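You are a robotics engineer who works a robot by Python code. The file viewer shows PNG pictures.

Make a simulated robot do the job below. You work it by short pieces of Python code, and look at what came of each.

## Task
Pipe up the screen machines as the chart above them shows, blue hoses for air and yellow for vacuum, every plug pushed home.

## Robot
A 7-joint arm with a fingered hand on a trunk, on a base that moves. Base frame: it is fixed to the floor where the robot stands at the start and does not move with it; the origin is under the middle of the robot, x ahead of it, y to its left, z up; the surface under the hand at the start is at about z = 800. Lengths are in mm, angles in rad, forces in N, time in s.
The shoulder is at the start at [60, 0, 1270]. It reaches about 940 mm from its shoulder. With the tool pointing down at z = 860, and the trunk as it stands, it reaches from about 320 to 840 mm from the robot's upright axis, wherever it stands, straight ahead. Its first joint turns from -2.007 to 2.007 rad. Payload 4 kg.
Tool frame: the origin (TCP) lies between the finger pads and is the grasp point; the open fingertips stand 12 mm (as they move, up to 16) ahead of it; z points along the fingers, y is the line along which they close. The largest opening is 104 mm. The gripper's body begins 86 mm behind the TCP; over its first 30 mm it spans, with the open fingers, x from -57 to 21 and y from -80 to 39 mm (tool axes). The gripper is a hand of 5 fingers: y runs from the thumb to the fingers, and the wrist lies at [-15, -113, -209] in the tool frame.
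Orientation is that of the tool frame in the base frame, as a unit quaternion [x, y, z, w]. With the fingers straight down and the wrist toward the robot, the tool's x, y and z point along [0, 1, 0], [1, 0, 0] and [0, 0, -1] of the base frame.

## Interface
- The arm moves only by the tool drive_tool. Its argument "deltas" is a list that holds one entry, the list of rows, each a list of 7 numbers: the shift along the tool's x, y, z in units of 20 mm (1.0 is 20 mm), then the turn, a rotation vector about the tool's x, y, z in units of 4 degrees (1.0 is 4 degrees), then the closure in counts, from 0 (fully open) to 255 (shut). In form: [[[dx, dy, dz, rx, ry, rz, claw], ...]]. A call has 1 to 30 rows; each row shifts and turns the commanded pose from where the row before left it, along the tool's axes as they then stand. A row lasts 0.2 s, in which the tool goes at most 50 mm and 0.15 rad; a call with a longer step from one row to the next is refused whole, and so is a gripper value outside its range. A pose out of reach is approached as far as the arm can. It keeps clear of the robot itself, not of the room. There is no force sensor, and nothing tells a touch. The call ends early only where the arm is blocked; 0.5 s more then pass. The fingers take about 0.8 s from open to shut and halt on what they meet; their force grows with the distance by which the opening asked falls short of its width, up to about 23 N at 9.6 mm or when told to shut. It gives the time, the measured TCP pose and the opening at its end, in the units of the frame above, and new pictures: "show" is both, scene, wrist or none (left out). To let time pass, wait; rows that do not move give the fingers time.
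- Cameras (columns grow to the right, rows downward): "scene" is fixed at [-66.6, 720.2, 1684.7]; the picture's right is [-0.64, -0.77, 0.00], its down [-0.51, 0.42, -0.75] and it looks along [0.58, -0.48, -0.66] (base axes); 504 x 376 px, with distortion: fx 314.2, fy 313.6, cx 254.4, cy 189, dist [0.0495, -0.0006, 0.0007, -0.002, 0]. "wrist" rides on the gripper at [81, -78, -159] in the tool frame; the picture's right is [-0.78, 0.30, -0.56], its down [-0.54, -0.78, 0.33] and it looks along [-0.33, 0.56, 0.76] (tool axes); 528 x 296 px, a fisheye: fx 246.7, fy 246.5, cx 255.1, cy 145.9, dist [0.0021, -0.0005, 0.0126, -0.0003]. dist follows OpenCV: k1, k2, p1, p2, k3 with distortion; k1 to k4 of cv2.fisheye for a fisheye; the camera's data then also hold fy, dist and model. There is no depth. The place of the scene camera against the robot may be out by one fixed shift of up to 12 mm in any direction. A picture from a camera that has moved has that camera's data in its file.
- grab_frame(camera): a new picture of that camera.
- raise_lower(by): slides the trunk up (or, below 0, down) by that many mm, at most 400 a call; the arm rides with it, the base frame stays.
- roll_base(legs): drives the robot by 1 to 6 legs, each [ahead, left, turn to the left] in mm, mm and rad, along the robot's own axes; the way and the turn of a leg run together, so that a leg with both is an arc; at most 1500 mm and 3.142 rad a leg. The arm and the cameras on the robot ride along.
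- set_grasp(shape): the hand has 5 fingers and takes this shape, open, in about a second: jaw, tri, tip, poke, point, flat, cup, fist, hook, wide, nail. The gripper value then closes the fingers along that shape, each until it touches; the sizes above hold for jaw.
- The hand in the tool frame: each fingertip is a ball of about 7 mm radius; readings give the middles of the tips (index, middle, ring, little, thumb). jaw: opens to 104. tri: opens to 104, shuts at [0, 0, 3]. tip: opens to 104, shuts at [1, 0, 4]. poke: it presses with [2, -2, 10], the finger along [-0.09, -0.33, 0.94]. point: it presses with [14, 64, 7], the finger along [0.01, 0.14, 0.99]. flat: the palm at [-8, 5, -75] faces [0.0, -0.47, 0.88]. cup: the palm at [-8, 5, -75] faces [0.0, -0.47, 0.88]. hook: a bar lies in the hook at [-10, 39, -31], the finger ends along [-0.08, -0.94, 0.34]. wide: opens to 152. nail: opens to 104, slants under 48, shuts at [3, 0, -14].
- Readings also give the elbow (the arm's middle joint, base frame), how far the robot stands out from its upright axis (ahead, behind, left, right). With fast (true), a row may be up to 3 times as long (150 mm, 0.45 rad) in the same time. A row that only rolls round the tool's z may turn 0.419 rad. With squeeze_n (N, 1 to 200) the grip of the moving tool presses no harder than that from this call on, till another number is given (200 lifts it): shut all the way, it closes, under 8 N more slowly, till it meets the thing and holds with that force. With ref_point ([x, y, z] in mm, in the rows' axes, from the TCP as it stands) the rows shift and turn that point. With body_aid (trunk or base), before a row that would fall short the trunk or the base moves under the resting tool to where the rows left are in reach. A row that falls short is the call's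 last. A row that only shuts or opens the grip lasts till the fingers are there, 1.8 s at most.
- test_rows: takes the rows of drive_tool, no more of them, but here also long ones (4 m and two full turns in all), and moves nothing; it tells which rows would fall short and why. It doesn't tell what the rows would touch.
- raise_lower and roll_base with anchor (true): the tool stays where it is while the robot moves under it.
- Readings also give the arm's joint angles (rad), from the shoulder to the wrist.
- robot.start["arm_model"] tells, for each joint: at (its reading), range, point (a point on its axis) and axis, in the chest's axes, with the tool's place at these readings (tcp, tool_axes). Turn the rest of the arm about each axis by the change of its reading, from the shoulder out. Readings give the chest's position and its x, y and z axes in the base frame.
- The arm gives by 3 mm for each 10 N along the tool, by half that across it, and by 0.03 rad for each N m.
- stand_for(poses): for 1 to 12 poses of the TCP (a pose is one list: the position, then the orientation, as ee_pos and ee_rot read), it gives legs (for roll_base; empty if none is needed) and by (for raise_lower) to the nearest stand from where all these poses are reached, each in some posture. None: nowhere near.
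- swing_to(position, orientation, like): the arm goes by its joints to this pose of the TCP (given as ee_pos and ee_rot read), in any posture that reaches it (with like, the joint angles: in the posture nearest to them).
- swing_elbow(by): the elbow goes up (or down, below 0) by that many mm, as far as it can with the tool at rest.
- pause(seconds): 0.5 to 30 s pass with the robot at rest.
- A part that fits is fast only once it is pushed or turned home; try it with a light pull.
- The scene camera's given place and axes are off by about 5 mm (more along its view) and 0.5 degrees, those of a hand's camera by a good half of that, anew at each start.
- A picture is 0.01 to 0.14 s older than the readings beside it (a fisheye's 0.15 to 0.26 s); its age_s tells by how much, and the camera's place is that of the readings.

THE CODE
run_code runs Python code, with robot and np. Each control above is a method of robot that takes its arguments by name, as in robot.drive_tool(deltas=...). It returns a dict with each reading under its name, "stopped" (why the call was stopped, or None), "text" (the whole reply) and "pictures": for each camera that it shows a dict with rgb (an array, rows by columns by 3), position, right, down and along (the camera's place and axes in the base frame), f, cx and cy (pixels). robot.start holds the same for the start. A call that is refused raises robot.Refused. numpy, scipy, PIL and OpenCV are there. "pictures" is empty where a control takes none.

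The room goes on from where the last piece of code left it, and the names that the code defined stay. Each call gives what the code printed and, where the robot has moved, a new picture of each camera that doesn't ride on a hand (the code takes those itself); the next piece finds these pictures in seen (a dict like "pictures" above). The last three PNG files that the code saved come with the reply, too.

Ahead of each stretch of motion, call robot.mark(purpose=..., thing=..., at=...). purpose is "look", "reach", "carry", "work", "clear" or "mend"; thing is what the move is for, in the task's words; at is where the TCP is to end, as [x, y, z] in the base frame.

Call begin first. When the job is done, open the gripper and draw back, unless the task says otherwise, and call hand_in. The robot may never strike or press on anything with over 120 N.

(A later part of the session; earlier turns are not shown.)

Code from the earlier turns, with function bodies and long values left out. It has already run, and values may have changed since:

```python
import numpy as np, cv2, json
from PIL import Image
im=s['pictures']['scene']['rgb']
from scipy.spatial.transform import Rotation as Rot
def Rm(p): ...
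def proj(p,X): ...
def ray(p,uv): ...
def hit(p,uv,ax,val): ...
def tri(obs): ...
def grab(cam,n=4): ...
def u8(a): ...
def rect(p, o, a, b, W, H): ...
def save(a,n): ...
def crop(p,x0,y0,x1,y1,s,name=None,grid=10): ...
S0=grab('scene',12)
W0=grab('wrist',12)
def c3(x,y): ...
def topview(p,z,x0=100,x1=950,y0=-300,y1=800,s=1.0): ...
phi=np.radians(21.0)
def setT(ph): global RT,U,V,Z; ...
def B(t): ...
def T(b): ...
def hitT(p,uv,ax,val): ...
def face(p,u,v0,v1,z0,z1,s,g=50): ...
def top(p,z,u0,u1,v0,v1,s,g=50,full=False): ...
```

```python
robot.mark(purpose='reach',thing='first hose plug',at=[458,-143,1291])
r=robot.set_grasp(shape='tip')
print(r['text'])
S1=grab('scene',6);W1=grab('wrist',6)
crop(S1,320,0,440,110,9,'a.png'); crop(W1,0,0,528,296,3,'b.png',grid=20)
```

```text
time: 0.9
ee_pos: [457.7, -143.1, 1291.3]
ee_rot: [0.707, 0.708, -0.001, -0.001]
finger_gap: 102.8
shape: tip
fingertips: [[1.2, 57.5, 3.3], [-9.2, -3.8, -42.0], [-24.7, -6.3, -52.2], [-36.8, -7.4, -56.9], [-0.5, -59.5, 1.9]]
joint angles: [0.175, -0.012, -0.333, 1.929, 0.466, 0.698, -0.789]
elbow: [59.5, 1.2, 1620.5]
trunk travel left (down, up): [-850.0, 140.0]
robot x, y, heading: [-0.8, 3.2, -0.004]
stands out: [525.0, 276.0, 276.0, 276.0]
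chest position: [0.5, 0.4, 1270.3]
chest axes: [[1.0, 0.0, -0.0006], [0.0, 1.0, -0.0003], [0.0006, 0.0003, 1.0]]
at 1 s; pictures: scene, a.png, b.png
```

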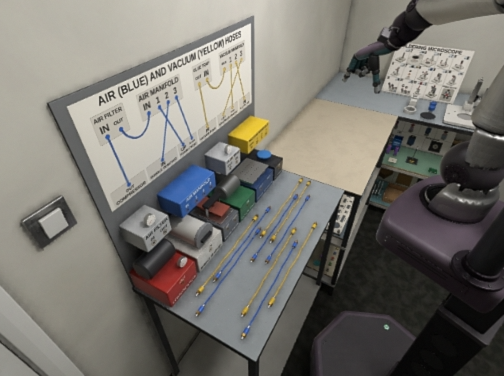

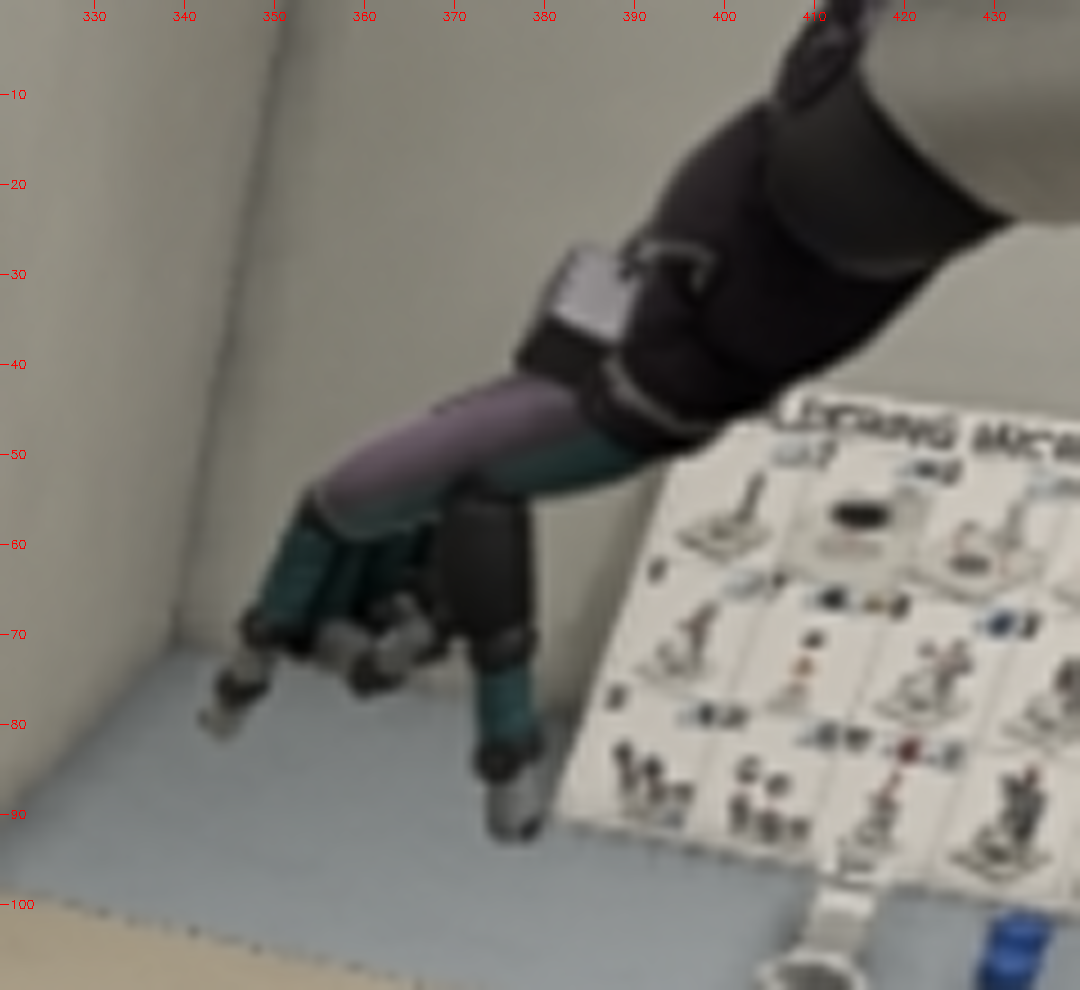

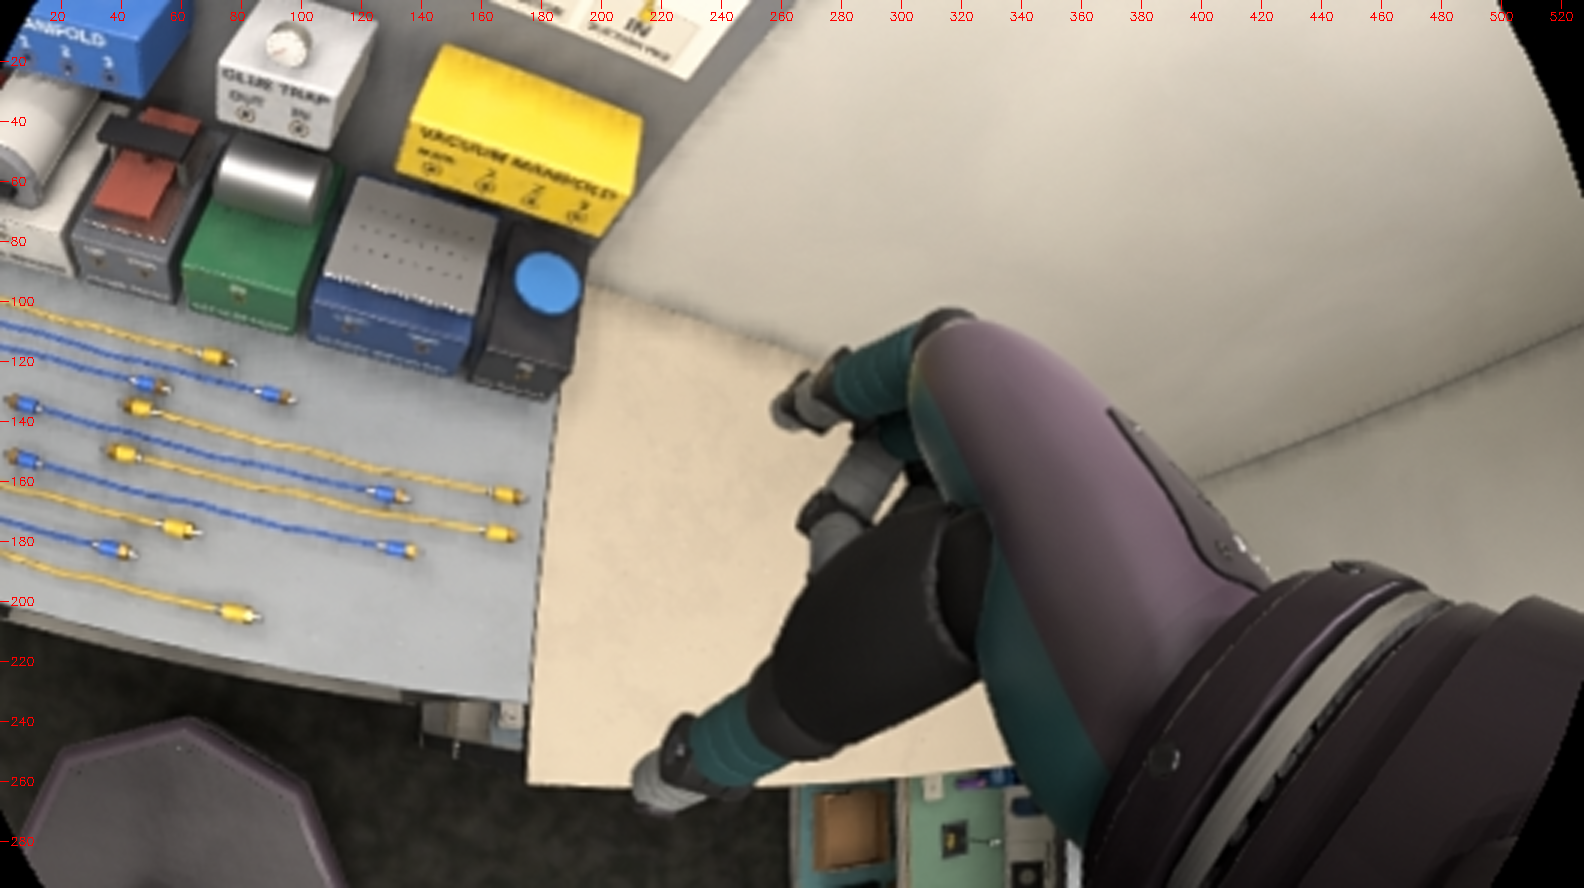

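```python
from scipy.spatial.transform import Slerp
from scipy.interpolate import CubicSpline, PchipInterpolator
LAST=r
P0=np.array([0.5,-0.5,4.0])   # pinch centre in tool frame
def cur():
    return np.array(LAST['ee_pos'],float),Rot.from_quat(LAST['ee_rot']).as_matrix()
def gripR(yaw,th=30,roll=0,el=0):
    # yaw: plug axis heading in table frame (0 = into the wall, 90 = left); el: plug axis elevation; roll>0 raises the wrist over the plug
    y=np.radians(yaw);t=np.radians(th-el*-1*-1*-1*-1*0)
    a=np.array([np.cos(y),np.sin(y),0]);n=np.array([0,0,1.]);s=np.cross(a,n)
    e=np.radians(el);a,n=np.cos(e)*a+np.sin(e)*n,np.cos(e)*n-np.sin(e)*a
    n=Rot.from_rotvec(a*np.radians(roll)).apply(n)
    x=np.cos(t)*a+np.sin(t)*n;z=np.sin(t)*a-np.cos(t)*n
    return RT@np.stack([x,np.cross(z,x),z],1)
def pose(t,yaw,th=30,roll=0,el=0):
    R=gripR(yaw,th,roll,el);return B(t)-R@P0,R
def rows_from(poses,claws,start=None):
    p,R=start if start is not None else cur();rows=[]
    for (q,S),c in zip(poses,claws):
        d=R.T@(q-p);w=Rot.from_matrix(R.T@S).as_rotvec()
        rows.append([float(x) for x in d/20]+[float(x) for x in np.degrees(w)/4]+[float(c)]);p,R=q,S
    return rows
AM=robot.start['arm_model']
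def fk(q,chest=np.array([0.6,0.4,1270.3])):
    M=np.eye(4);pts=[];axs=[]
    for i in range(7):
        a=np.array(AM['axis'][i]);a=a/np.linalg.norm(a);p=np.array(AM['point'][i])
        pts.append(M[:3,:3]@p+M[:3,3]+chest);axs.append(M[:3,:3]@a)
        Ri=Rot.from_rotvec(a*(q[i]-AM['at'][i])).as_matrix();Mi=np.eye(4);Mi[:3,:3]=Ri;Mi[:3,3]=p-Ri@p;M=M@Mi
    return M[:3,:3]@np.array(AM['tcp'])+M[:3,3]+chest,M[:3,:3]@np.array(AM['tool_axes']).T,np.array(pts),np.array(axs)
print(fk(LAST['joint angles'])[:2])
for nm,ps in [('pick',pose([610,310,800],90)),('ins r',pose([630,-330,838],0)),('ins l',pose([690,345,1003],0)),('ins l roll',pose([690,345,1003],0,roll=20)),('ins ll',pose([630,333,838],0)),('pick front',pose([395,230,800],90)),('pick front',pose([450,-100,800],90))]:
    R=ps[1];print(nm,'wrist',T(ps[0]+R@[-15,-113,-209]).round())
    t=robot.test_rows(deltas=[rows_from([ps],[0])]);print({k:v for k,v in t.items() if k!='text'}, t['text'])
```

```text
(array([ 456.58390847, -144.0279048 , 1292.22824705]), array([[-6.74216228e-05,  1.00000001e+00, -5.80640882e-04],
       [ 9.99999989e-01,  6.73913315e-05, -2.58922412e-04],
       [-2.58823262e-04, -5.80678340e-04, -9.99999998e-01]]))
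pick wrist [497. 190. 977.]
{'stopped': None, 'every row is in reach': '', 'fingertips at the last pose, as now bent (base frame)': [[515.0, 528.0, 802.0], [468.0, 476.0, 835.0], [472.0, 458.0, 836.0], [475.0, 446.0, 834.0], [406.0, 485.0, 802.0]], 'pictures': {}} every row is in reach
fingertips at the last pose, as now bent (base frame): [[515.0, 528.0, 802.0], [468.0, 476.0, 835.0], [472.0, 458.0, 836.0], [475.0, 446.0, 834.0], [406.0, 485.0, 802.0]]
ins r wrist [ 510. -217. 1015.]
{'stopped': None, 'every row is in reach': '', 'fingertips at the last pose, as now bent (base frame)': [[728.0, -138.0, 840.0], [677.0, -92.0, 874.0], [658.0, -96.0, 875.0], [646.0, -99.0, 872.0], [685.0, -30.0, 840.0]], 'pictures': {}} every row is in reach
fingertips at the last pose, as now bent (base frame): [[728.0, -138.0, 840.0], [677.0, -92.0, 874.0], [658.0, -96.0, 875.0], [646.0, -99.0, 872.0], [685.0, -30.0, 840.0]]
ins l wrist [ 570.  457. 1180.]
{'stopped': None, 'would fall short': 'row 1 (row 1: joint 4 at its end (1 is at the shoulder); short by 7.0 mm and 0.017 rad; no clear posture reaches the last pose from here; it does with the base 71.0 mm ahead and 71.0 to the left; it does with the tool turned by [0.419, 0.157, 0.262] rad about the base axes; with body_aid the robot looks for a place from which the rows are in reach)', 'fingertips at the last pose, as now bent (base frame)': [[543.0, 513.0, 1005.0], [491.0, 560.0, 1038.0], [473.0, 556.0, 1039.0], [461.0, 553.0, 1037.0], [500.0, 622.0, 1005.0]], 'pictures': {}} would fall short: row 1 (row 1: joint 4 at its end (1 is at the shoulder); short by 7.0 mm and 0.017 rad; no clear posture reaches the last pose from here; it does with the base 71.0 mm ahead and 71.0 to the left; it does with the tool turned by [0.419, 0.157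, 0.262] rad about the base axes; with body_aid the robot looks for a place from which the rows are in reach)
fingertips at the last pose, as now bent (base frame): [[543.0, 513.0, 1005.0], [491.0, 560.0, 1038.0], [473.0, 556.0, 1039.0], [461.0, 553.0, 1037.0], [500.0, 622.0, 1005.0]]
ins l roll wrist [ 570.  390. 1208.]
{'stopped': None, 'every row is in reach': '', 'fingertips at the last pose, as now bent (base frame)': [[542.0, 516.0, 985.0], [496.0, 549.0, 1038.0], [477.0, 544.0, 1039.0], [465.0, 542.0, 1037.0], [501.0, 618.0, 1025.0]], 'pictures': {}} every row is in reach
fingertips at the last pose, as now bent (base frame): [[542.0, 516.0, 985.0], [496.0, 549.0, 1038.0], [477.0, 544.0, 1039.0], [465.0, 542.0, 1037.0], [501.0, 618.0, 1025.0]]
ins ll wrist [ 510.  445. 1015.]
{'stopped': None, 'would fall short': "row 1 (row 1: the arm would meet the robot's body; short by 3.0 mm and 0.0 rad; the last pose is in reach with the trunk moved by -50.0 mm; with body_aid the robot looks for a place from which the rows are in reach)", 'fingertips at the last pose, as now bent (base frame)': [[491.0, 481.0, 839.0], [440.0, 528.0, 873.0], [421.0, 524.0, 874.0], [409.0, 520.0, 871.0], [448.0, 590.0, 840.0]], 'pictures': {}} would fall short: row 1 (row 1: the arm would meet the robot's body; short by 3.0 mm and 0.0 rad; the last pose is in reach with the trunk moved by -50.0 mm; with body_aid the robot looks for a place from which the rows are in reach)
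fingertips at the last pose, as now bent (base frame): [[491.0, 481.0, 839.0], [440.0, 528.0, 873.0], [421.0, 524.0, 874.0], [409.0, 520.0, 871.0], [448.0, 590.0, 840.0]]
pick front wrist [282. 110. 977.]
{'stopped': None, 'every row is in reach': '', 'fingertips at the last pose, as now bent (base frame)': [[343.0, 376.0, 801.0], [296.0, 325.0, 835.0], [300.0, 306.0, 836.0], [303.0, 294.0, 833.0], [234.0, 333.0, 801.0]], 'pictures': {}} every row is in reach
fingertips at the last pose, as now bent (base frame): [[343.0, 376.0, 801.0], [296.0, 325.0, 835.0], [300.0, 306.0, 836.0], [303.0, 294.0, 833.0], [234.0, 333.0, 801.0]]
pick front wrist [ 338. -220.  977.]
{'stopped': None, 'every row is in reach': '', 'fingertips at the last pose, as now bent (base frame)': [[512.0, 88.0, 802.0], [465.0, 36.0, 835.0], [469.0, 18.0, 836.0], [472.0, 6.0, 834.0], [403.0, 44.0, 802.0]], 'pictures': {}} every row is in reach
fingertips at the last pose, as now bent (base frame): [[512.0, 88.0, 802.0], [465.0, 36.0, 835.0], [469.0, 18.0, 836.0], [472.0, 6.0, 834.0], [403.0, 44.0, 802.0]]
at 1 s; pictures: scene
```

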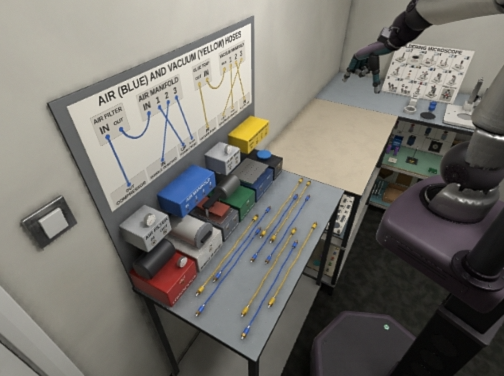

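```python
CLAW=0
def plan(wps,claws=None,vmax=40,wmax=0.12,ease=True,start=None):
    st=start if start is not None else cur()
    P=[st[0]]+[w[0] for w in wps];Rs=[st[1]]+[w[1] for w in wps]
    C=[CLAW]+(list(claws) if claws is not None else [CLAW]*len(wps))
    # unwrap rotations as piecewise slerp, pinch point on a pchip curve
    L=[0]
    for i in range(1,len(P)):
        L.append(L[-1]+max(np.linalg.norm(P[i]-P[i-1])/vmax,Rot.from_matrix(Rs[i-1].T@Rs[i]).magnitude()/wmax,1e-3))
    L=np.array(L);sp=PchipInterpolator(L,np.array(P));sl=Slerp(L,Rot.from_matrix(np.array(Rs)))
    ss=np.linspace(0,L[-1],400);pp=sp(ss);rr=sl(ss)
    dl=np.maximum(np.linalg.norm(np.diff(pp,axis=0),axis=1)/vmax,(rr[:-1].inv()*rr[1:]).magnitude()/wmax)+1e-9
    cl=np.r_[0,np.cumsum(dl)];tot=cl[-1]
    if ease and tot>1.5:
        n=int(np.ceil(tot+1.5));w=np.ones(n);w[0]=w[-1]=0.4
        if n>4:w[1]=w[-2]=0.85
    else:
        n=max(1,int(np.ceil(tot-1e-6)));w=np.ones(n)
    f=np.cumsum(w)/w.sum();s=np.clip(np.interp(f*tot,cl,ss),0,L[-1])
    return [(sp(x),sl(x).as_matrix()) for x in s],[float(np.interp(x,L,C)) for x in s]
LOG=[]
def status():
    p,R=cur();a=T(R@np.array([np.cos(np.radians(30)),0,np.sin(np.radians(30))]))
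    print('t',LAST['time'],'pinch',T(p+R@P0).round(1),'yaw %.1f el %.1f'%(np.degrees(np.arctan2(a[1],a[0])),np.degrees(np.arcsin(a[2]))),'gap',LAST['finger_gap'],'stop',LAST['stopped'],'q',LAST['joint angles'],'tips',LAST['fingertips'][0],LAST['fingertips'][4])
def send(rows,**kw):
    global LAST,CLAW
    for i in range(0,len(rows),30):
        LAST=robot.drive_tool(deltas=[rows[i:i+30]],**kw);CLAW=rows[i:i+30][-1][6]
        if LAST['stopped']: print(LAST['text']);break
    LOG.append({k:v for k,v in LAST.items() if k!='pictures'})
def go(wps,claws=None,test=True,quiet=False,kw={},**k):
    ps,cs=plan(wps,claws,**k);rows=rows_from(ps,cs)
    if test:
        t=robot.test_rows(deltas=[rows[:30]])
        if 'every row is in reach' not in t: print('NOT MOVED',t['text']);return False
    send(rows,**kw)
    if not quiet:
        status();p,R=cur();print('   rows',len(rows),'err',T(p-wps[-1][0]).round(1),np.degrees(T(Rot.from_matrix(R@wps[-1][1].T).as_rotvec())).round(2))
    return not LAST['stopped']
VIEWS={}
def shot(name,n=4):
    p=grab('wrist',n);p['tool']=cur();p['tips']=np.array(LAST['fingertips']);VIEWS[name]=p;return p
def mk(pu,th,t): robot.mark(purpose=pu,thing=th,at=[float(x) for x in B(t)])
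W1['tool']=cur();W1['tips']=np.array(LAST['fingertips']);VIEWS['w1']=W1
mk('look','ports on the way to the first yellow hose',[550,-310,1000])
LAST=robot.raise_lower(by=-120);status()
go([pose([550,-310,1000],85)],[178])
p=shot('l1');crop(p,0,0,528,296,3,'a.png',grid=20)
```

```text
t 2.9 pinch [ 375.8 -298.3 1168.3] yaw 69.1 el -30.1 gap 103.8 stop None q [0.215, -0.012, -0.295, 1.925, 0.468, 0.702, -0.791] tips [1.1, 57.8, 1.7] [-0.1, -59.0, 1.9]
t 5.9 pinch [ 550.8 -311.7  998.4] yaw 84.9 el 0.0 gap 32.8 stop None q [0.393, 0.843, -0.103, 1.367, 1.08, 1.023, -1.197] tips [0.1, 22.1, 3.6] [0.7, -23.2, 4.1]
   rows 8 err [ 0.8 -1.7 -1.6] [ 0.01 -0.13 -0.13]
at 6 s; pictures: scene, a.png
```

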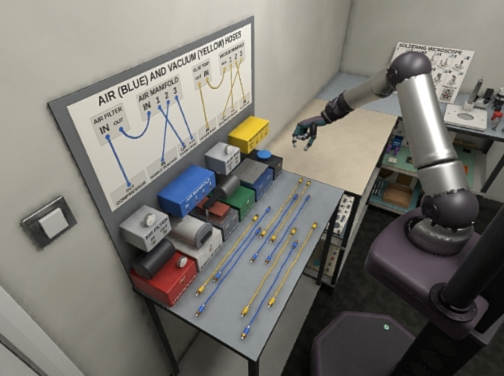

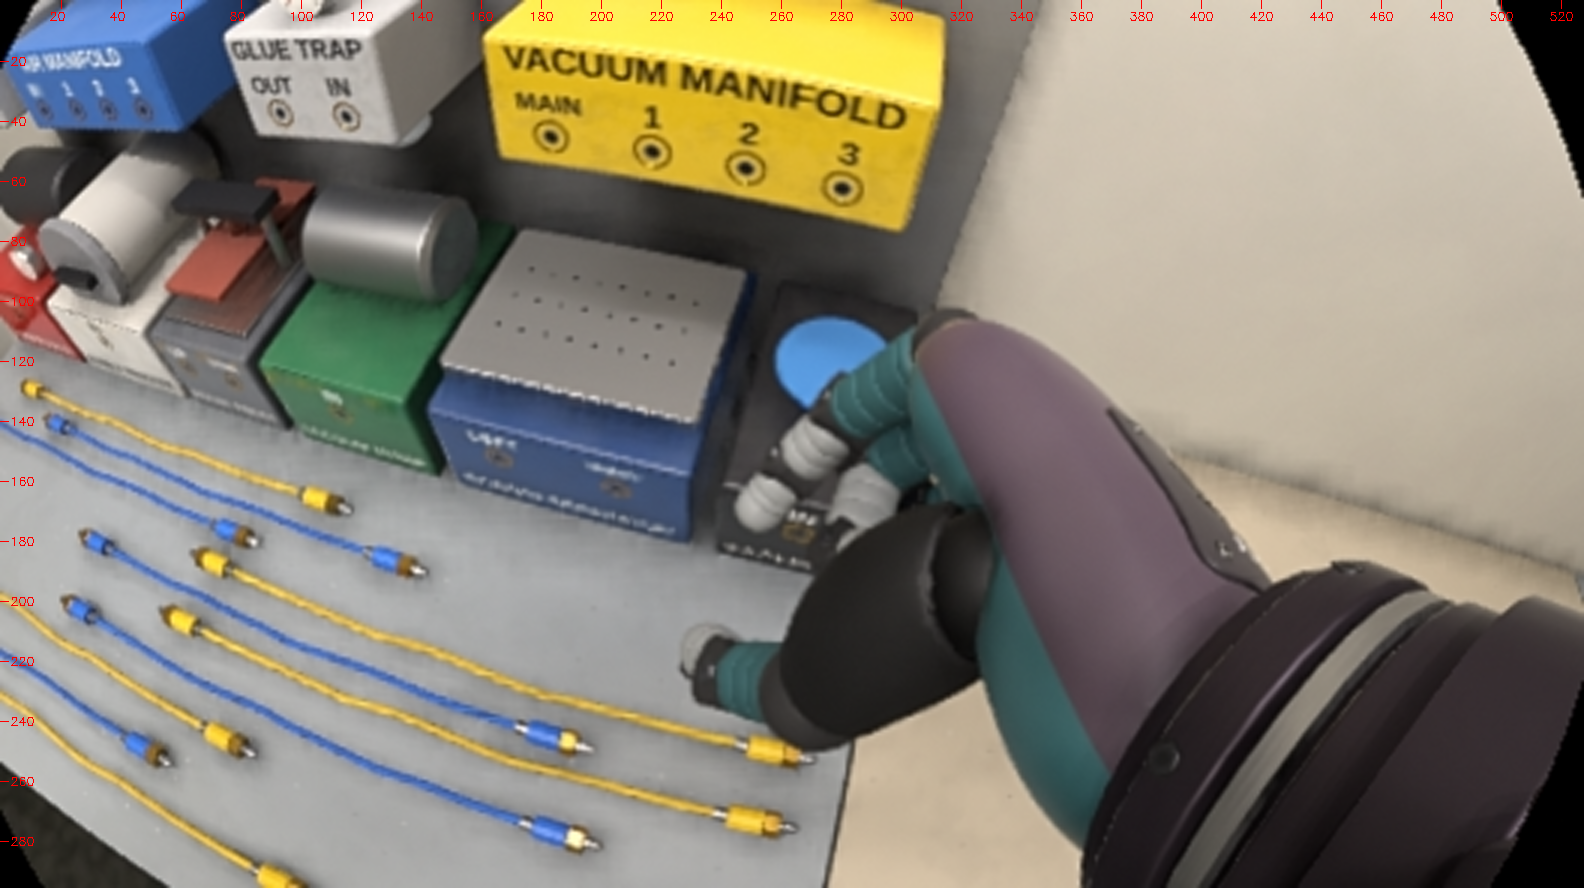

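```python
mk('look','ports on the way to the first yellow hose',[555,-110,975])
go([pose([555,-110,975],88)],[178]);p=shot('l2');crop(p,0,0,528,296,3,'a.png',grid=20)
mk('look','ports on the way to the first yellow hose',[560,90,960])
go([pose([560,90,960],90)],[178]);p=shot('l3');crop(p,0,0,528,296,3,'b.png',grid=20)
mk('reach','yellow hose plug',[570,280,930])
go([pose([570,280,930],90)],[178]);p=shot('l4');crop(p,0,0,528,296,3,'c.png',grid=20)
```

```text
t 7.9 pinch [ 554.7 -106.9  975.4] yaw 87.9 el 0.1 gap 32.8 stop None q [0.162, 0.653, 0.051, 1.826, 1.333, 0.668, -1.389] tips [0.1, 22.1, 3.6] [0.7, -23.2, 4.1]
   rows 7 err [-0.3  3.1  0.4] [ 0.05 -0.19 -0.09]
t 9.8 pinch [558.5  90.8 962.4] yaw 90.2 el -0.2 gap 32.8 stop None q [-0.119, 0.634, 0.272, 1.965, 1.894, 0.323, -1.71] tips [0.1, 22.1, 3.6] [0.7, -23.2, 4.1]
   rows 7 err [-1.5  0.8  2.4] [-0.19  0.18  0.22]
t 12.1 pinch [569.2 280.1 929.5] yaw 90.2 el -0.0 gap 32.8 stop None q [-0.838, 0.777, -0.063, 1.784, 2.548, 0.265, -1.881] tips [0.1, 22.1, 3.6] [0.7, -23.2, 4.1]
   rows 7 err [-0.8  0.1 -0.5] [-0.04  0.15  0.21]
at 12 s; pictures: scene, a.png, b.png, c.png
```

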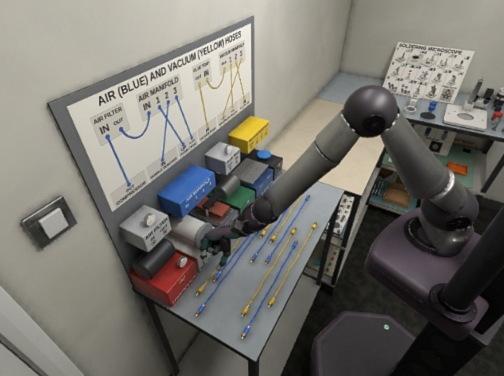

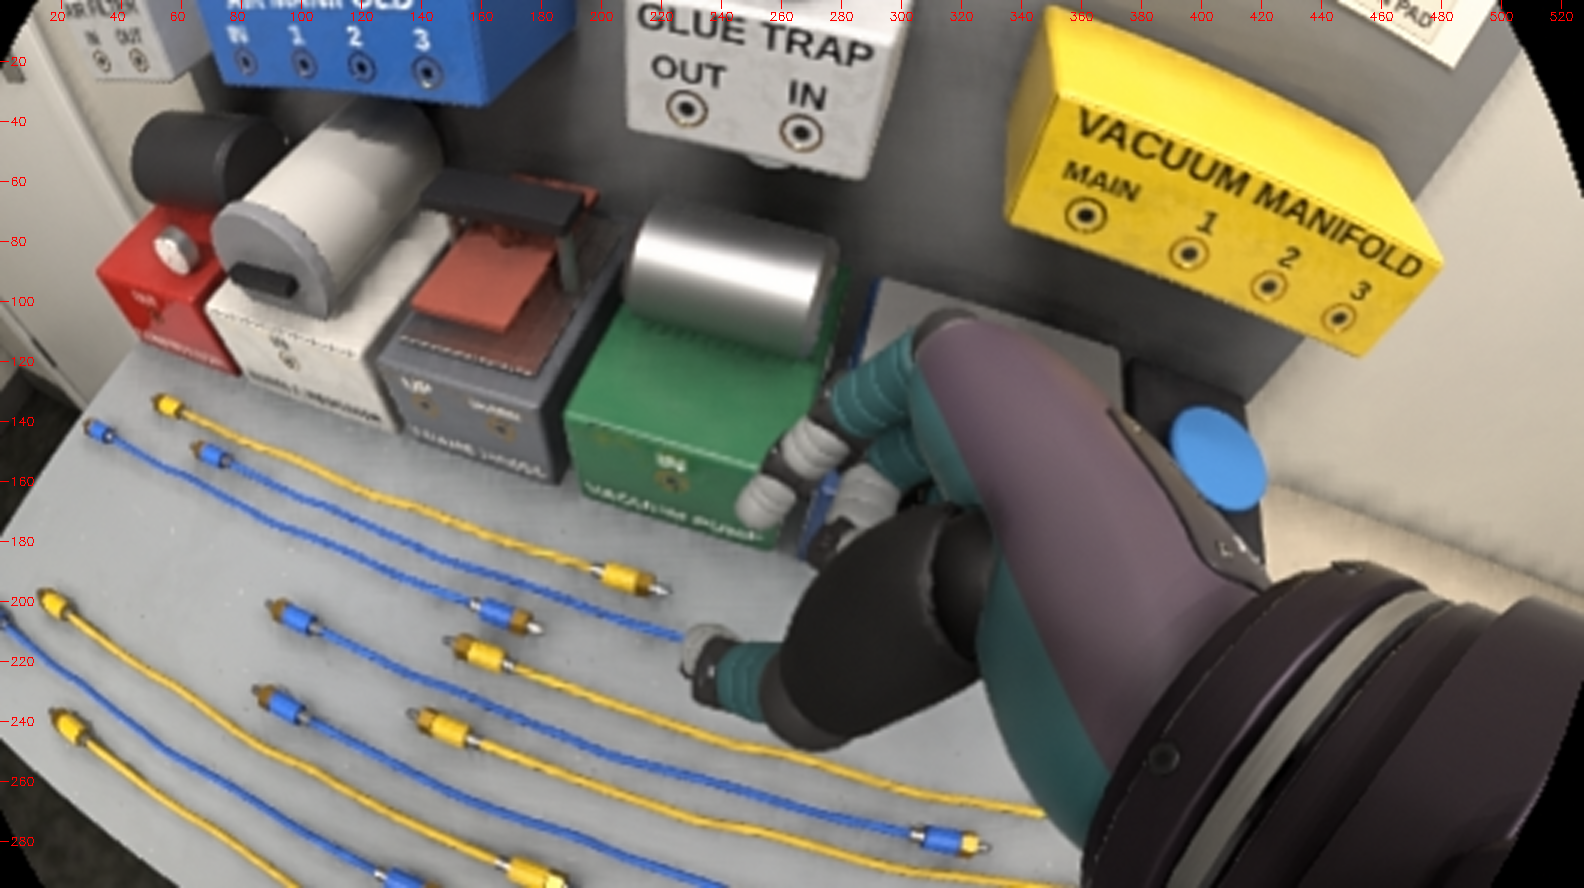

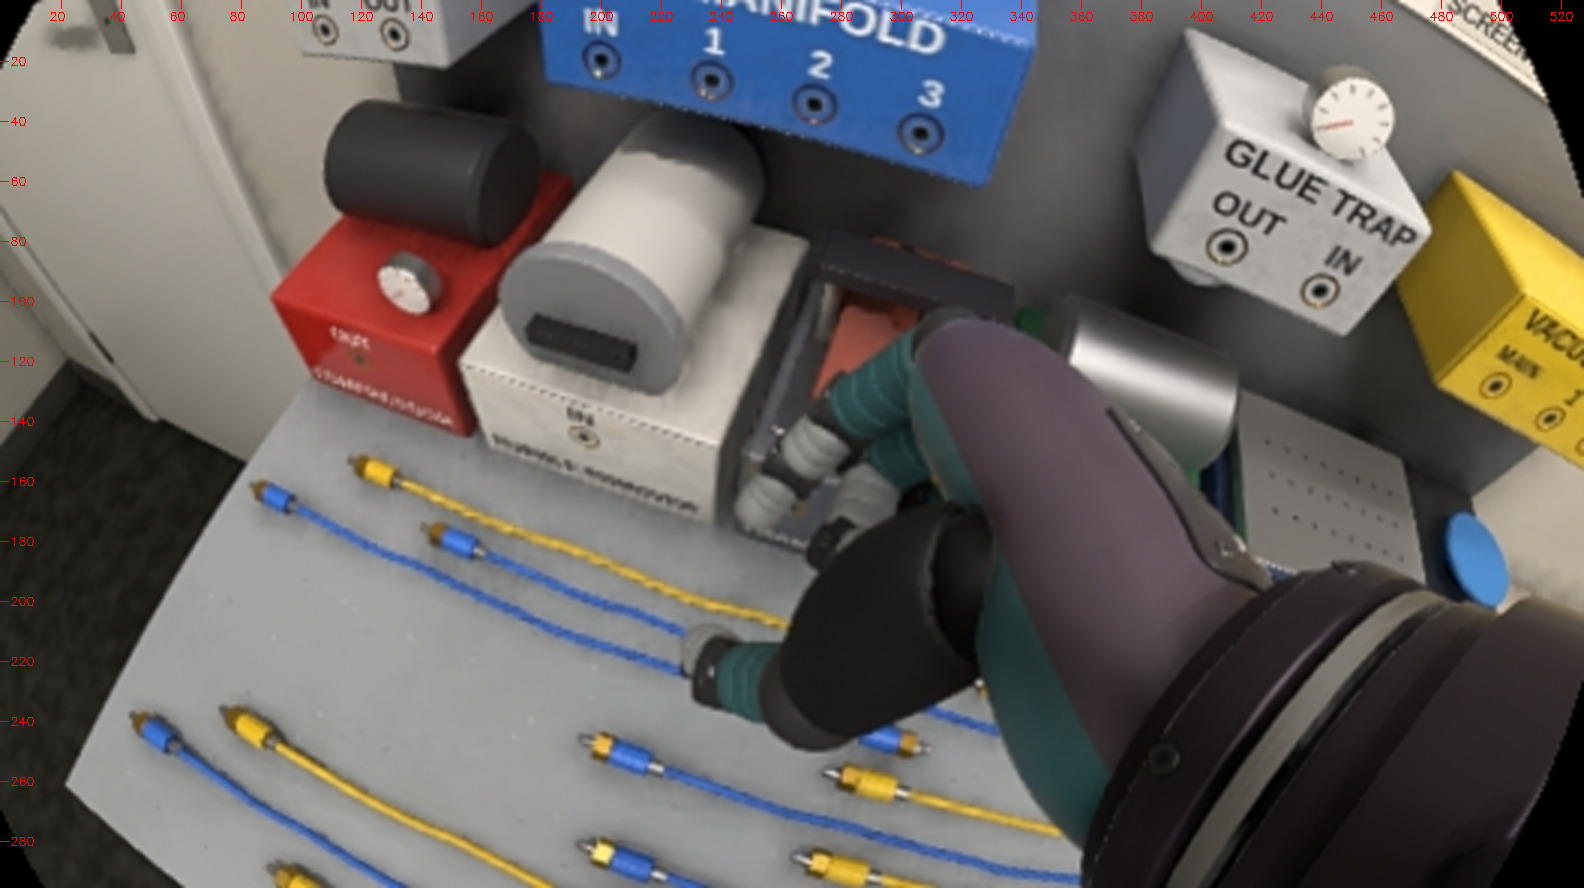

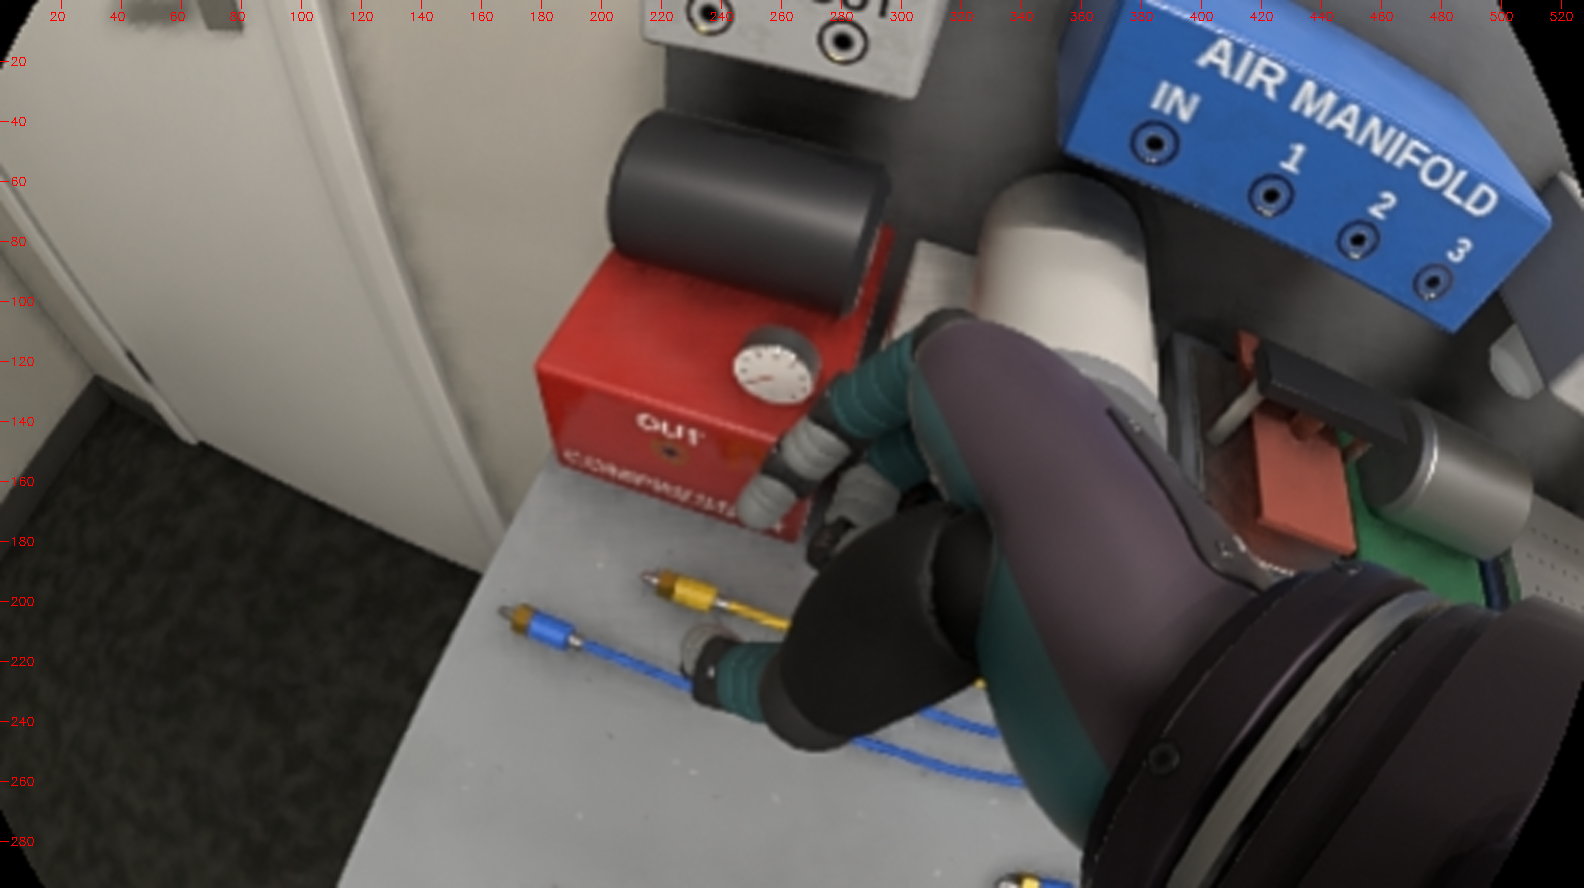

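```python
from scipy.optimize import least_squares, minimize
for n,p in VIEWS.items():
    tp,tR=p['tool'];print(n,(tR.T@(p['position']-tp)).round(2),Rot.from_matrix(tR.T@Rm(p)).as_rotvec().round(4))
MT=np.mean([p['tool'][1].T@(p['position']-p['tool'][0]) for p in VIEWS.values()],0)
MR=Rot.from_matrix([p['tool'][1].T@Rm(p) for p in VIEWS.values()]).mean().as_matrix()
PIX={
'l1':dict(MIN=(44,110),M1=(77,110),M2=(108,110),M3=(143,110),TOUT=(280,113),TIN=(346,117),MAIN=(551,137),V1=(652,152),V2=(746,168),V3=(842,188),DOWN=(234,380),PUMP=(341,414),LEFT=(500,457),RIGHT=(617,488),SUC=(798,532)),
'l2':dict(FIN=(102,62),FOUT=(138,61),MIN=(245,62),M1=(303,64),M2=(361,67),M3=(427,73),TOUT=(686,109),TIN=(801,133),MAIN=(1086,215),V1=(1189,254),V2=(1268,287),V3=(1338,318),BUB=(290,361),UP=(426,404),DOWN=(502,428),PUMP=(672,481)),
'l3':dict(FIN=(325,29),FOUT=(395,35),MIN=(600,61),M1=(712,80),M2=(814,104),M3=(920,133),TOUT=(1227,247),TIN=(1320,290),MAIN=(1495,386),V1=(1550,418),COMP=(360,357),BUB=(584,436)),
'l4':dict(FIN=(709,13),FOUT=(843,42),MIN=(1155,143),M1=(1271,196),M2=(1357,240),M3=(1432,283),COMP=(670,451)),
'w1':dict(M2=(66,68),M3=(109,76),TOUT=(245,113),TIN=(298,129),MAIN=(431,169),V1=(485,185),V2=(531,201),V3=(577,215),PUMP=(238,294)),
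}
LOWER=['COMP','BUB','UP','DOWN','PUMP','LEFT','RIGHT','SUC'];UPPER=['FIN','FOUT','MIN','M1','M2','M3','TOUT','TIN','MAIN','V1','V2','V3']
def symc(p,t0,rad=9.5,s=4,rng=3):
    # centre of radial symmetry on the face plane near t0 (table frame)
    g=np.arange(-rad,rad+.01,1/s*2);dv,dz=np.meshgrid(g,g);m=np.hypot(dv,dz)<rad;dv=dv[m];dz=dz[m]
    img=p['rgb'].astype(np.float32)
    def samp(c,sg):
        X=B(np.stack([np.full_like(dv,t0[0]),c[0]+sg*dv,c[1]+sg*dz],1));uv=proj(p,X).astype(np.float32)
        from scipy.ndimage import map_coordinates
        return np.stack([map_coordinates(img[...,k],[uv[:,1],uv[:,0]],order=1,mode='nearest') for k in range(3)],1)
    def f(c):
        a=samp(c,1);b=samp(c,-1);a=a-a.mean(0);b=b-b.mean(0);return -(a*b).sum()/np.sqrt((a*a).sum()*(b*b).sum())
    c0=np.array(t0[1:]);best=min([(f(c0+[i,j]),i,j) for i in np.arange(-rng,rng+.1,1) for j in np.arange(-rng,rng+.1,1)])
    x0=c0+best[1:];o=minimize(f,x0,method='Nelder-Mead',options=dict(xatol=.02,fatol=1e-4,initial_simplex=[x0,x0+[.5,0],x0+[0,.5]]))
    return np.array([t0[0],*o.x]),-o.fun
OBS=[]
for vn,d in PIX.items():
    p=VIEWS[vn];out=[]
    for k,uv in d.items():
        uv=np.array(c3(*uv));t0=hitT(p,uv,0,705 if k in UPPER else 650);t,q=symc(p,t0,rng=1)
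        uv2=proj(p,B(t));out.append((k,t.round(1)[1:].tolist(),round(q,2),(uv2-uv).round(1).tolist()))
        OBS.append((vn,k,uv2 if np.abs(uv2-uv).max()<0.9 else uv,0.2 if (k in UPPER and q>.7) else 0.4))
    print(vn,out)
```

```text
w1 [  80.81  -78.33 -158.48] [-0.6784  0.6728  2.5062]
l1 [  82.27  -79.11 -157.68] [-0.6737  0.6718  2.5051]
l2 [  81.2   -79.15 -159.66] [-0.6735  0.6738  2.5064]
l3 [  80.62  -79.01 -158.22] [-0.6719  0.6735  2.5066]
l4 [  81.4   -78.95 -159.91] [-0.6731  0.6722  2.5052]
l1 [('MIN', [194.4, 1013.8], np.float64(0.89), [0.1, 0.0]), ('M1', [151.0, 1013.7], np.float64(0.86), [-0.0, -0.1]), ('M2', [113.8, 1013.7], np.float64(0.87), [-0.0, -0.2]), ('M3', [76.4, 1013.4], np.float64(0.91), [-0.0, -0.1]), ('TOUT', [-40.1, 1013.4], np.float64(0.94), [0.0, -0.1]), ('TIN', [-83.7, 1013.3], np.float64(0.92), [0.0, -0.2]), ('MAIN', [-190.6, 1013.1], np.float64(0.95), [-0.1, -0.2]), ('V1', [-234.3, 1013.0], np.float64(0.89), [-0.1, -0.2]), ('V2', [-272.0, 1013.0], np.float64(0.93), [-0.2, 0.0]), ('V3', [-309.8, 1012.9], np.float64(0.97), [-0.0, 0.1]), ('DOWN', [46.9, 841.5], np.float64(0.86), [-0.5, 0.7]), ('PUMP', [-49.3, 842.2], np.float64(0.75), [-0.2, -0.3]), ('LEFT', [-158.4, 840.9], np.float64(0.85), [-0.7, 0.2]), ('RIGHT', [-227.7, 841.1], np.float64(0.75), [-0.4, 0.0]), ('SUC', [-325.6, 840.5], np.float64(0.79), [-0.2, 0.2])]
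l2 [('FIN', [340.9, 1015.6], np.float64(0.93), [-0.1, -0.4]), ('FOUT', [297.6, 1015.6], np.float64(0.88), [0.1, -0.3]), ('MIN', [197.6, 1015.0], np.float64(0.85), [0.1, -0.2]), ('M1', [154.4, 1014.7], np.float64(0.81), [0.2, -0.0]), ('M2', [116.9, 1014.7], np.float64(0.92), [0.1, -0.0]), ('M3', [79.6, 1014.2], np.float64(0.45), [-0.1, -0.1]), ('TOUT', [-37.3, 1014.1], np.float64(0.93), [0.1, -0.1]), ('TIN', [-80.8, 1013.9], np.float64(0.9), [0.0, -0.0]), ('MAIN', [-188.0, 1013.5], np.float64(0.92), [-0.2, 0.1]), ('V1', [-231.8, 1013.3], np.float64(0.92), [-0.1, -0.1]), ('V2', [-269.7, 1013.2], np.float64(0.95), [0.2, -0.2]), ('V3', [-307.6, 1013.0], np.float64(0.94), [0.2, 0.0]), ('BUB', [197.7, 844.2], np.float64(0.87), [-0.3, 0.2]), ('UP', [92.4, 844.8], np.float64(0.89), [-0.3, 0.2]), ('DOWN', [44.0, 844.4], np.float64(0.77), [-0.4, 0.3]), ('PUMP', [-51.1, 843.6], np.float64(0.56), [-0.1, -0.1])]
l3 [('FIN', [344.9, 1013.8], np.float64(0.93), [-0.1, 0.2]), ('FOUT', [301.6, 1013.7], np.float64(0.91), [-0.3, -0.3]), ('MIN', [201.3, 1013.1], np.float64(0.49), [0.3, -0.2]), ('M1', [157.6, 1013.2], np.float64(0.49), [-0.3, 0.2]), ('M2', [120.1, 1013.2], np.float64(0.7), [0.0, 0.0]), ('M3', [82.5, 1013.0], np.float64(0.59), [0.0, 0.2]), ('TOUT', [-34.5, 1012.8], np.float64(0.93), [-0.1, -0.0]), ('TIN', [-78.2, 1012.8], np.float64(0.9), [-0.1, 0.2]), ('MAIN', [-185.5, 1012.6], np.float64(0.91), [0.0, -0.1]), ('V1', [-229.3, 1012.5], np.float64(0.89), [-0.2, 0.1]), ('COMP', [339.8, 843.9], np.float64(0.89), [-0.3, 0.4]), ('BUB', [196.3, 843.4], np.float64(0.86), [-0.1, 0.2])]
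l4 [('FIN', [345.1, 1013.7], np.float64(0.75), [-0.0, -0.1]), ('FOUT', [301.5, 1013.4], np.float64(0.94), [-0.2, -0.1]), ('MIN', [200.4, 1013.2], np.float64(0.91), [-0.2, 0.1]), ('M1', [156.6, 1013.0], np.float64(0.74), [-0.1, -0.1]), ('M2', [118.9, 1013.0], np.float64(0.7), [0.2, -0.0]), ('M3', [81.1, 1012.8], np.float64(0.76), [0.1, -0.3]), ('COMP', [335.4, 842.8], np.float64(0.94), [-0.1, 0.3])]
w1 [('M2', [111.9, 1012.4], np.float64(0.76), [0.7, -0.3]), ('M3', [74.7, 1012.1], np.float64(0.91), [0.1, 0.6]), ('TOUT', [-42.2, 1012.0], np.float64(0.91), [0.1, 0.4]), ('TIN', [-86.1, 1012.9], np.float64(0.89), [0.2, -0.2]), ('MAIN', [-193.1, 1012.7], np.float64(0.87), [0.1, -0.1]), ('V1', [-236.6, 1011.9], np.float64(0.88), [-0.1, 0.5]), ('V2', [-274.0, 1012.3], np.float64(0.78), [-0.2, 0.1]), ('V3', [-311.7, 1012.8], np.float64(0.8), [-0.4, 0.4]), ('PUMP', [-56.3, 839.6], np.float64(0.52), [0.0, 1.6])]
at 12 s; pictures: none, as the robot has not moved
```

```python
NAMES=LOWER+UPPER
PV0=dict(COMP=336,BUB=195,UP=90,DOWN=43,PUMP=-51,LEFT=-158,RIGHT=-227,SUC=-325,FIN=345,FOUT=301,MIN=200,M1=157,M2=119,M3=81,TOUT=-36,TIN=-80,MAIN=-188,V1=-232,V2=-270,V3=-308)
MT0=np.array([81.2,-78.6,-158.8])
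def toolest(p):
    tp,tR=p['tool'];R2=Rm(p)@MR.T
    R=Rot.from_matrix([tR,R2]).mean().as_matrix()
    return (tp+p['position']-R@MT0)/2,R
def camof(p,dm,dv=np.zeros(6)):
    tp,tR=toolest(p);tp=tp+dv[:3];tR=Rot.from_rotvec(dv[3:]).as_matrix()@tR
    Rc=tR@Rot.from_rotvec(dm[3:]).as_matrix()@MR;q=dict(p)
    q['position']=tp+tR@(MT0+dm[:3]);q['right'],q['down'],q['along']=Rc.T;q['tool2']=(tp,tR);return q
def ports_of(g,pv):
    ph,uL,zL,uU,zU=g;c,s=np.cos(ph),np.sin(ph);out={}
    for k,v in zip(NAMES,pv):
        u,z=(uL,zL) if k in LOWER else (uU,zU);out[k]=np.array([c*u-s*v,s*u+c*v,z])
    return out
TOOLOBS=[]  # (tool point, uv, sigma)
def BA(verbose=True):
    global DM,PORT,DV,GEO
    vs=sorted({o[0] for o in OBS})
    def unpack(x): return x[:6],x[6:11],x[11:31],{v:x[31+6*i:37+6*i] for i,v in enumerate(vs)}
    def res(x):
        dm,g,pv,dv=unpack(x);P=ports_of(g,pv);r=[dm[:3]/3,dm[3:]/0.006]
        for v in vs:
            c=camof(VIEWS[v],dm,dv[v]);oo=[o for o in OBS if o[0]==v]
            r.append(((proj(c,np.array([P[o[1]] for o in oo]))-np.array([o[2] for o in oo]))/np.array([o[3] for o in oo])[:,None]).ravel())
            r+= [dv[v][:3]/0.6,dv[v][3:]/0.0015]
        c=camof(VIEWS[vs[0]],dm);tp,tR=c['tool2']
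        for X,uv,sg in TOOLOBS: r.append((proj(c,tp+tR@X)-uv)/sg)
        return np.concatenate(r)
    x0=np.r_[np.zeros(6),phi,650,842,705,1013,[PV0[k] for k in NAMES],np.zeros(6*len(vs))]
    sc=np.r_[1,1,1,.003,.003,.003,.003,np.ones(24),np.tile([1,1,1,.003,.003,.003],len(vs))]
    o=least_squares(res,x0,x_scale=sc,loss='soft_l1',f_scale=1.5)
    DM,GEO,pv,DV=unpack(o.x);PORT=ports_of(GEO,pv);sd=np.sqrt(np.diag(np.linalg.inv(o.jac.T@o.jac)))
    if verbose:
        print('rms',np.sqrt(np.mean(o.fun**2)).round(2),'dm',DM[:3].round(2),np.degrees(DM[3:]).round(2),'sd',sd[:3].round(2),np.degrees(sd[3:6]).round(2))
        print('phi',np.degrees(GEO[0]).round(2),GEO[1:].round(1),sd[7:11].round(2),dict(zip(NAMES,pv.round(1).tolist())))
        for v in vs[-8:]: print(v,T(DV[v][:3]).round(1),np.degrees(T(DV[v][3:])).round(2))
BA()
p=camof(VIEWS['l4'],DM);tp,tR=p['tool2']
def drawtips(a,p,x0,y0,s,tips=None):
    tp,tR=p['tool2']
    for X in (p['tips'] if tips is None else tips)[[0,4]]:
        Xw=tp+tR@X;uv=proj(p,Xw);d=np.linalg.norm(Xw-p['position'])
        c=((uv-[x0,y0]+.5)*s).astype(int);cv2.circle(a,tuple(int(i) for i in c),int(7/d*246.7*s),(0,255,0),1);cv2.circle(a,tuple(int(i) for i in c),2,(0,255,0),1)
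    return a
a=drawtips(crop(p,200,130,310,250,8),p,200,130,8)
p=camof(VIEWS['w1'],DM);b=drawtips(crop(p,200,110,290,280,6),p,200,110,6)
save(a,'a.png');save(b,'b.png')
```

```text
rms 0.5 dm [-5.27 -2.6  -3.38] [ 0.09 -0.05 -0.02] sd [2.22 3.37 2.65] [0.13 0.05 0.15]
phi 20.93 [ 644.1  847.6  704.  1012.1] [3.68 2.95 3.57 2.66] {'COMP': 329.2, 'BUB': 187.5, 'UP': 83.6, 'DOWN': 35.7, 'PUMP': -58.2, 'LEFT': -166.2, 'RIGHT': -234.3, 'SUC': -330.4, 'FIN': 341.2, 'FOUT': 297.2, 'MIN': 195.5, 'M1': 151.5, 'M2': 113.6, 'M3': 75.7, 'TOUT': -42.3, 'TIN': -86.4, 'MAIN': -194.4, 'V1': -238.4, 'V2': -276.5, 'V3': -314.5}
l1 [ 0.2  1.1 -0. ] [ 0.01 -0.04  0.03]
l2 [-0.3 -0.8 -0. ] [-0.06  0.02  0.  ]
l3 [-0.5 -1.3 -0.2] [ 0.02  0.01 -0.03]
l4 [ 0.3  0.6 -0.1] [-0.04  0.01  0.04]
w1 [0.1 0.1 0.4] [ 0.06 -0.04 -0.03]
at 12 s; pictures: a.png, b.png
```

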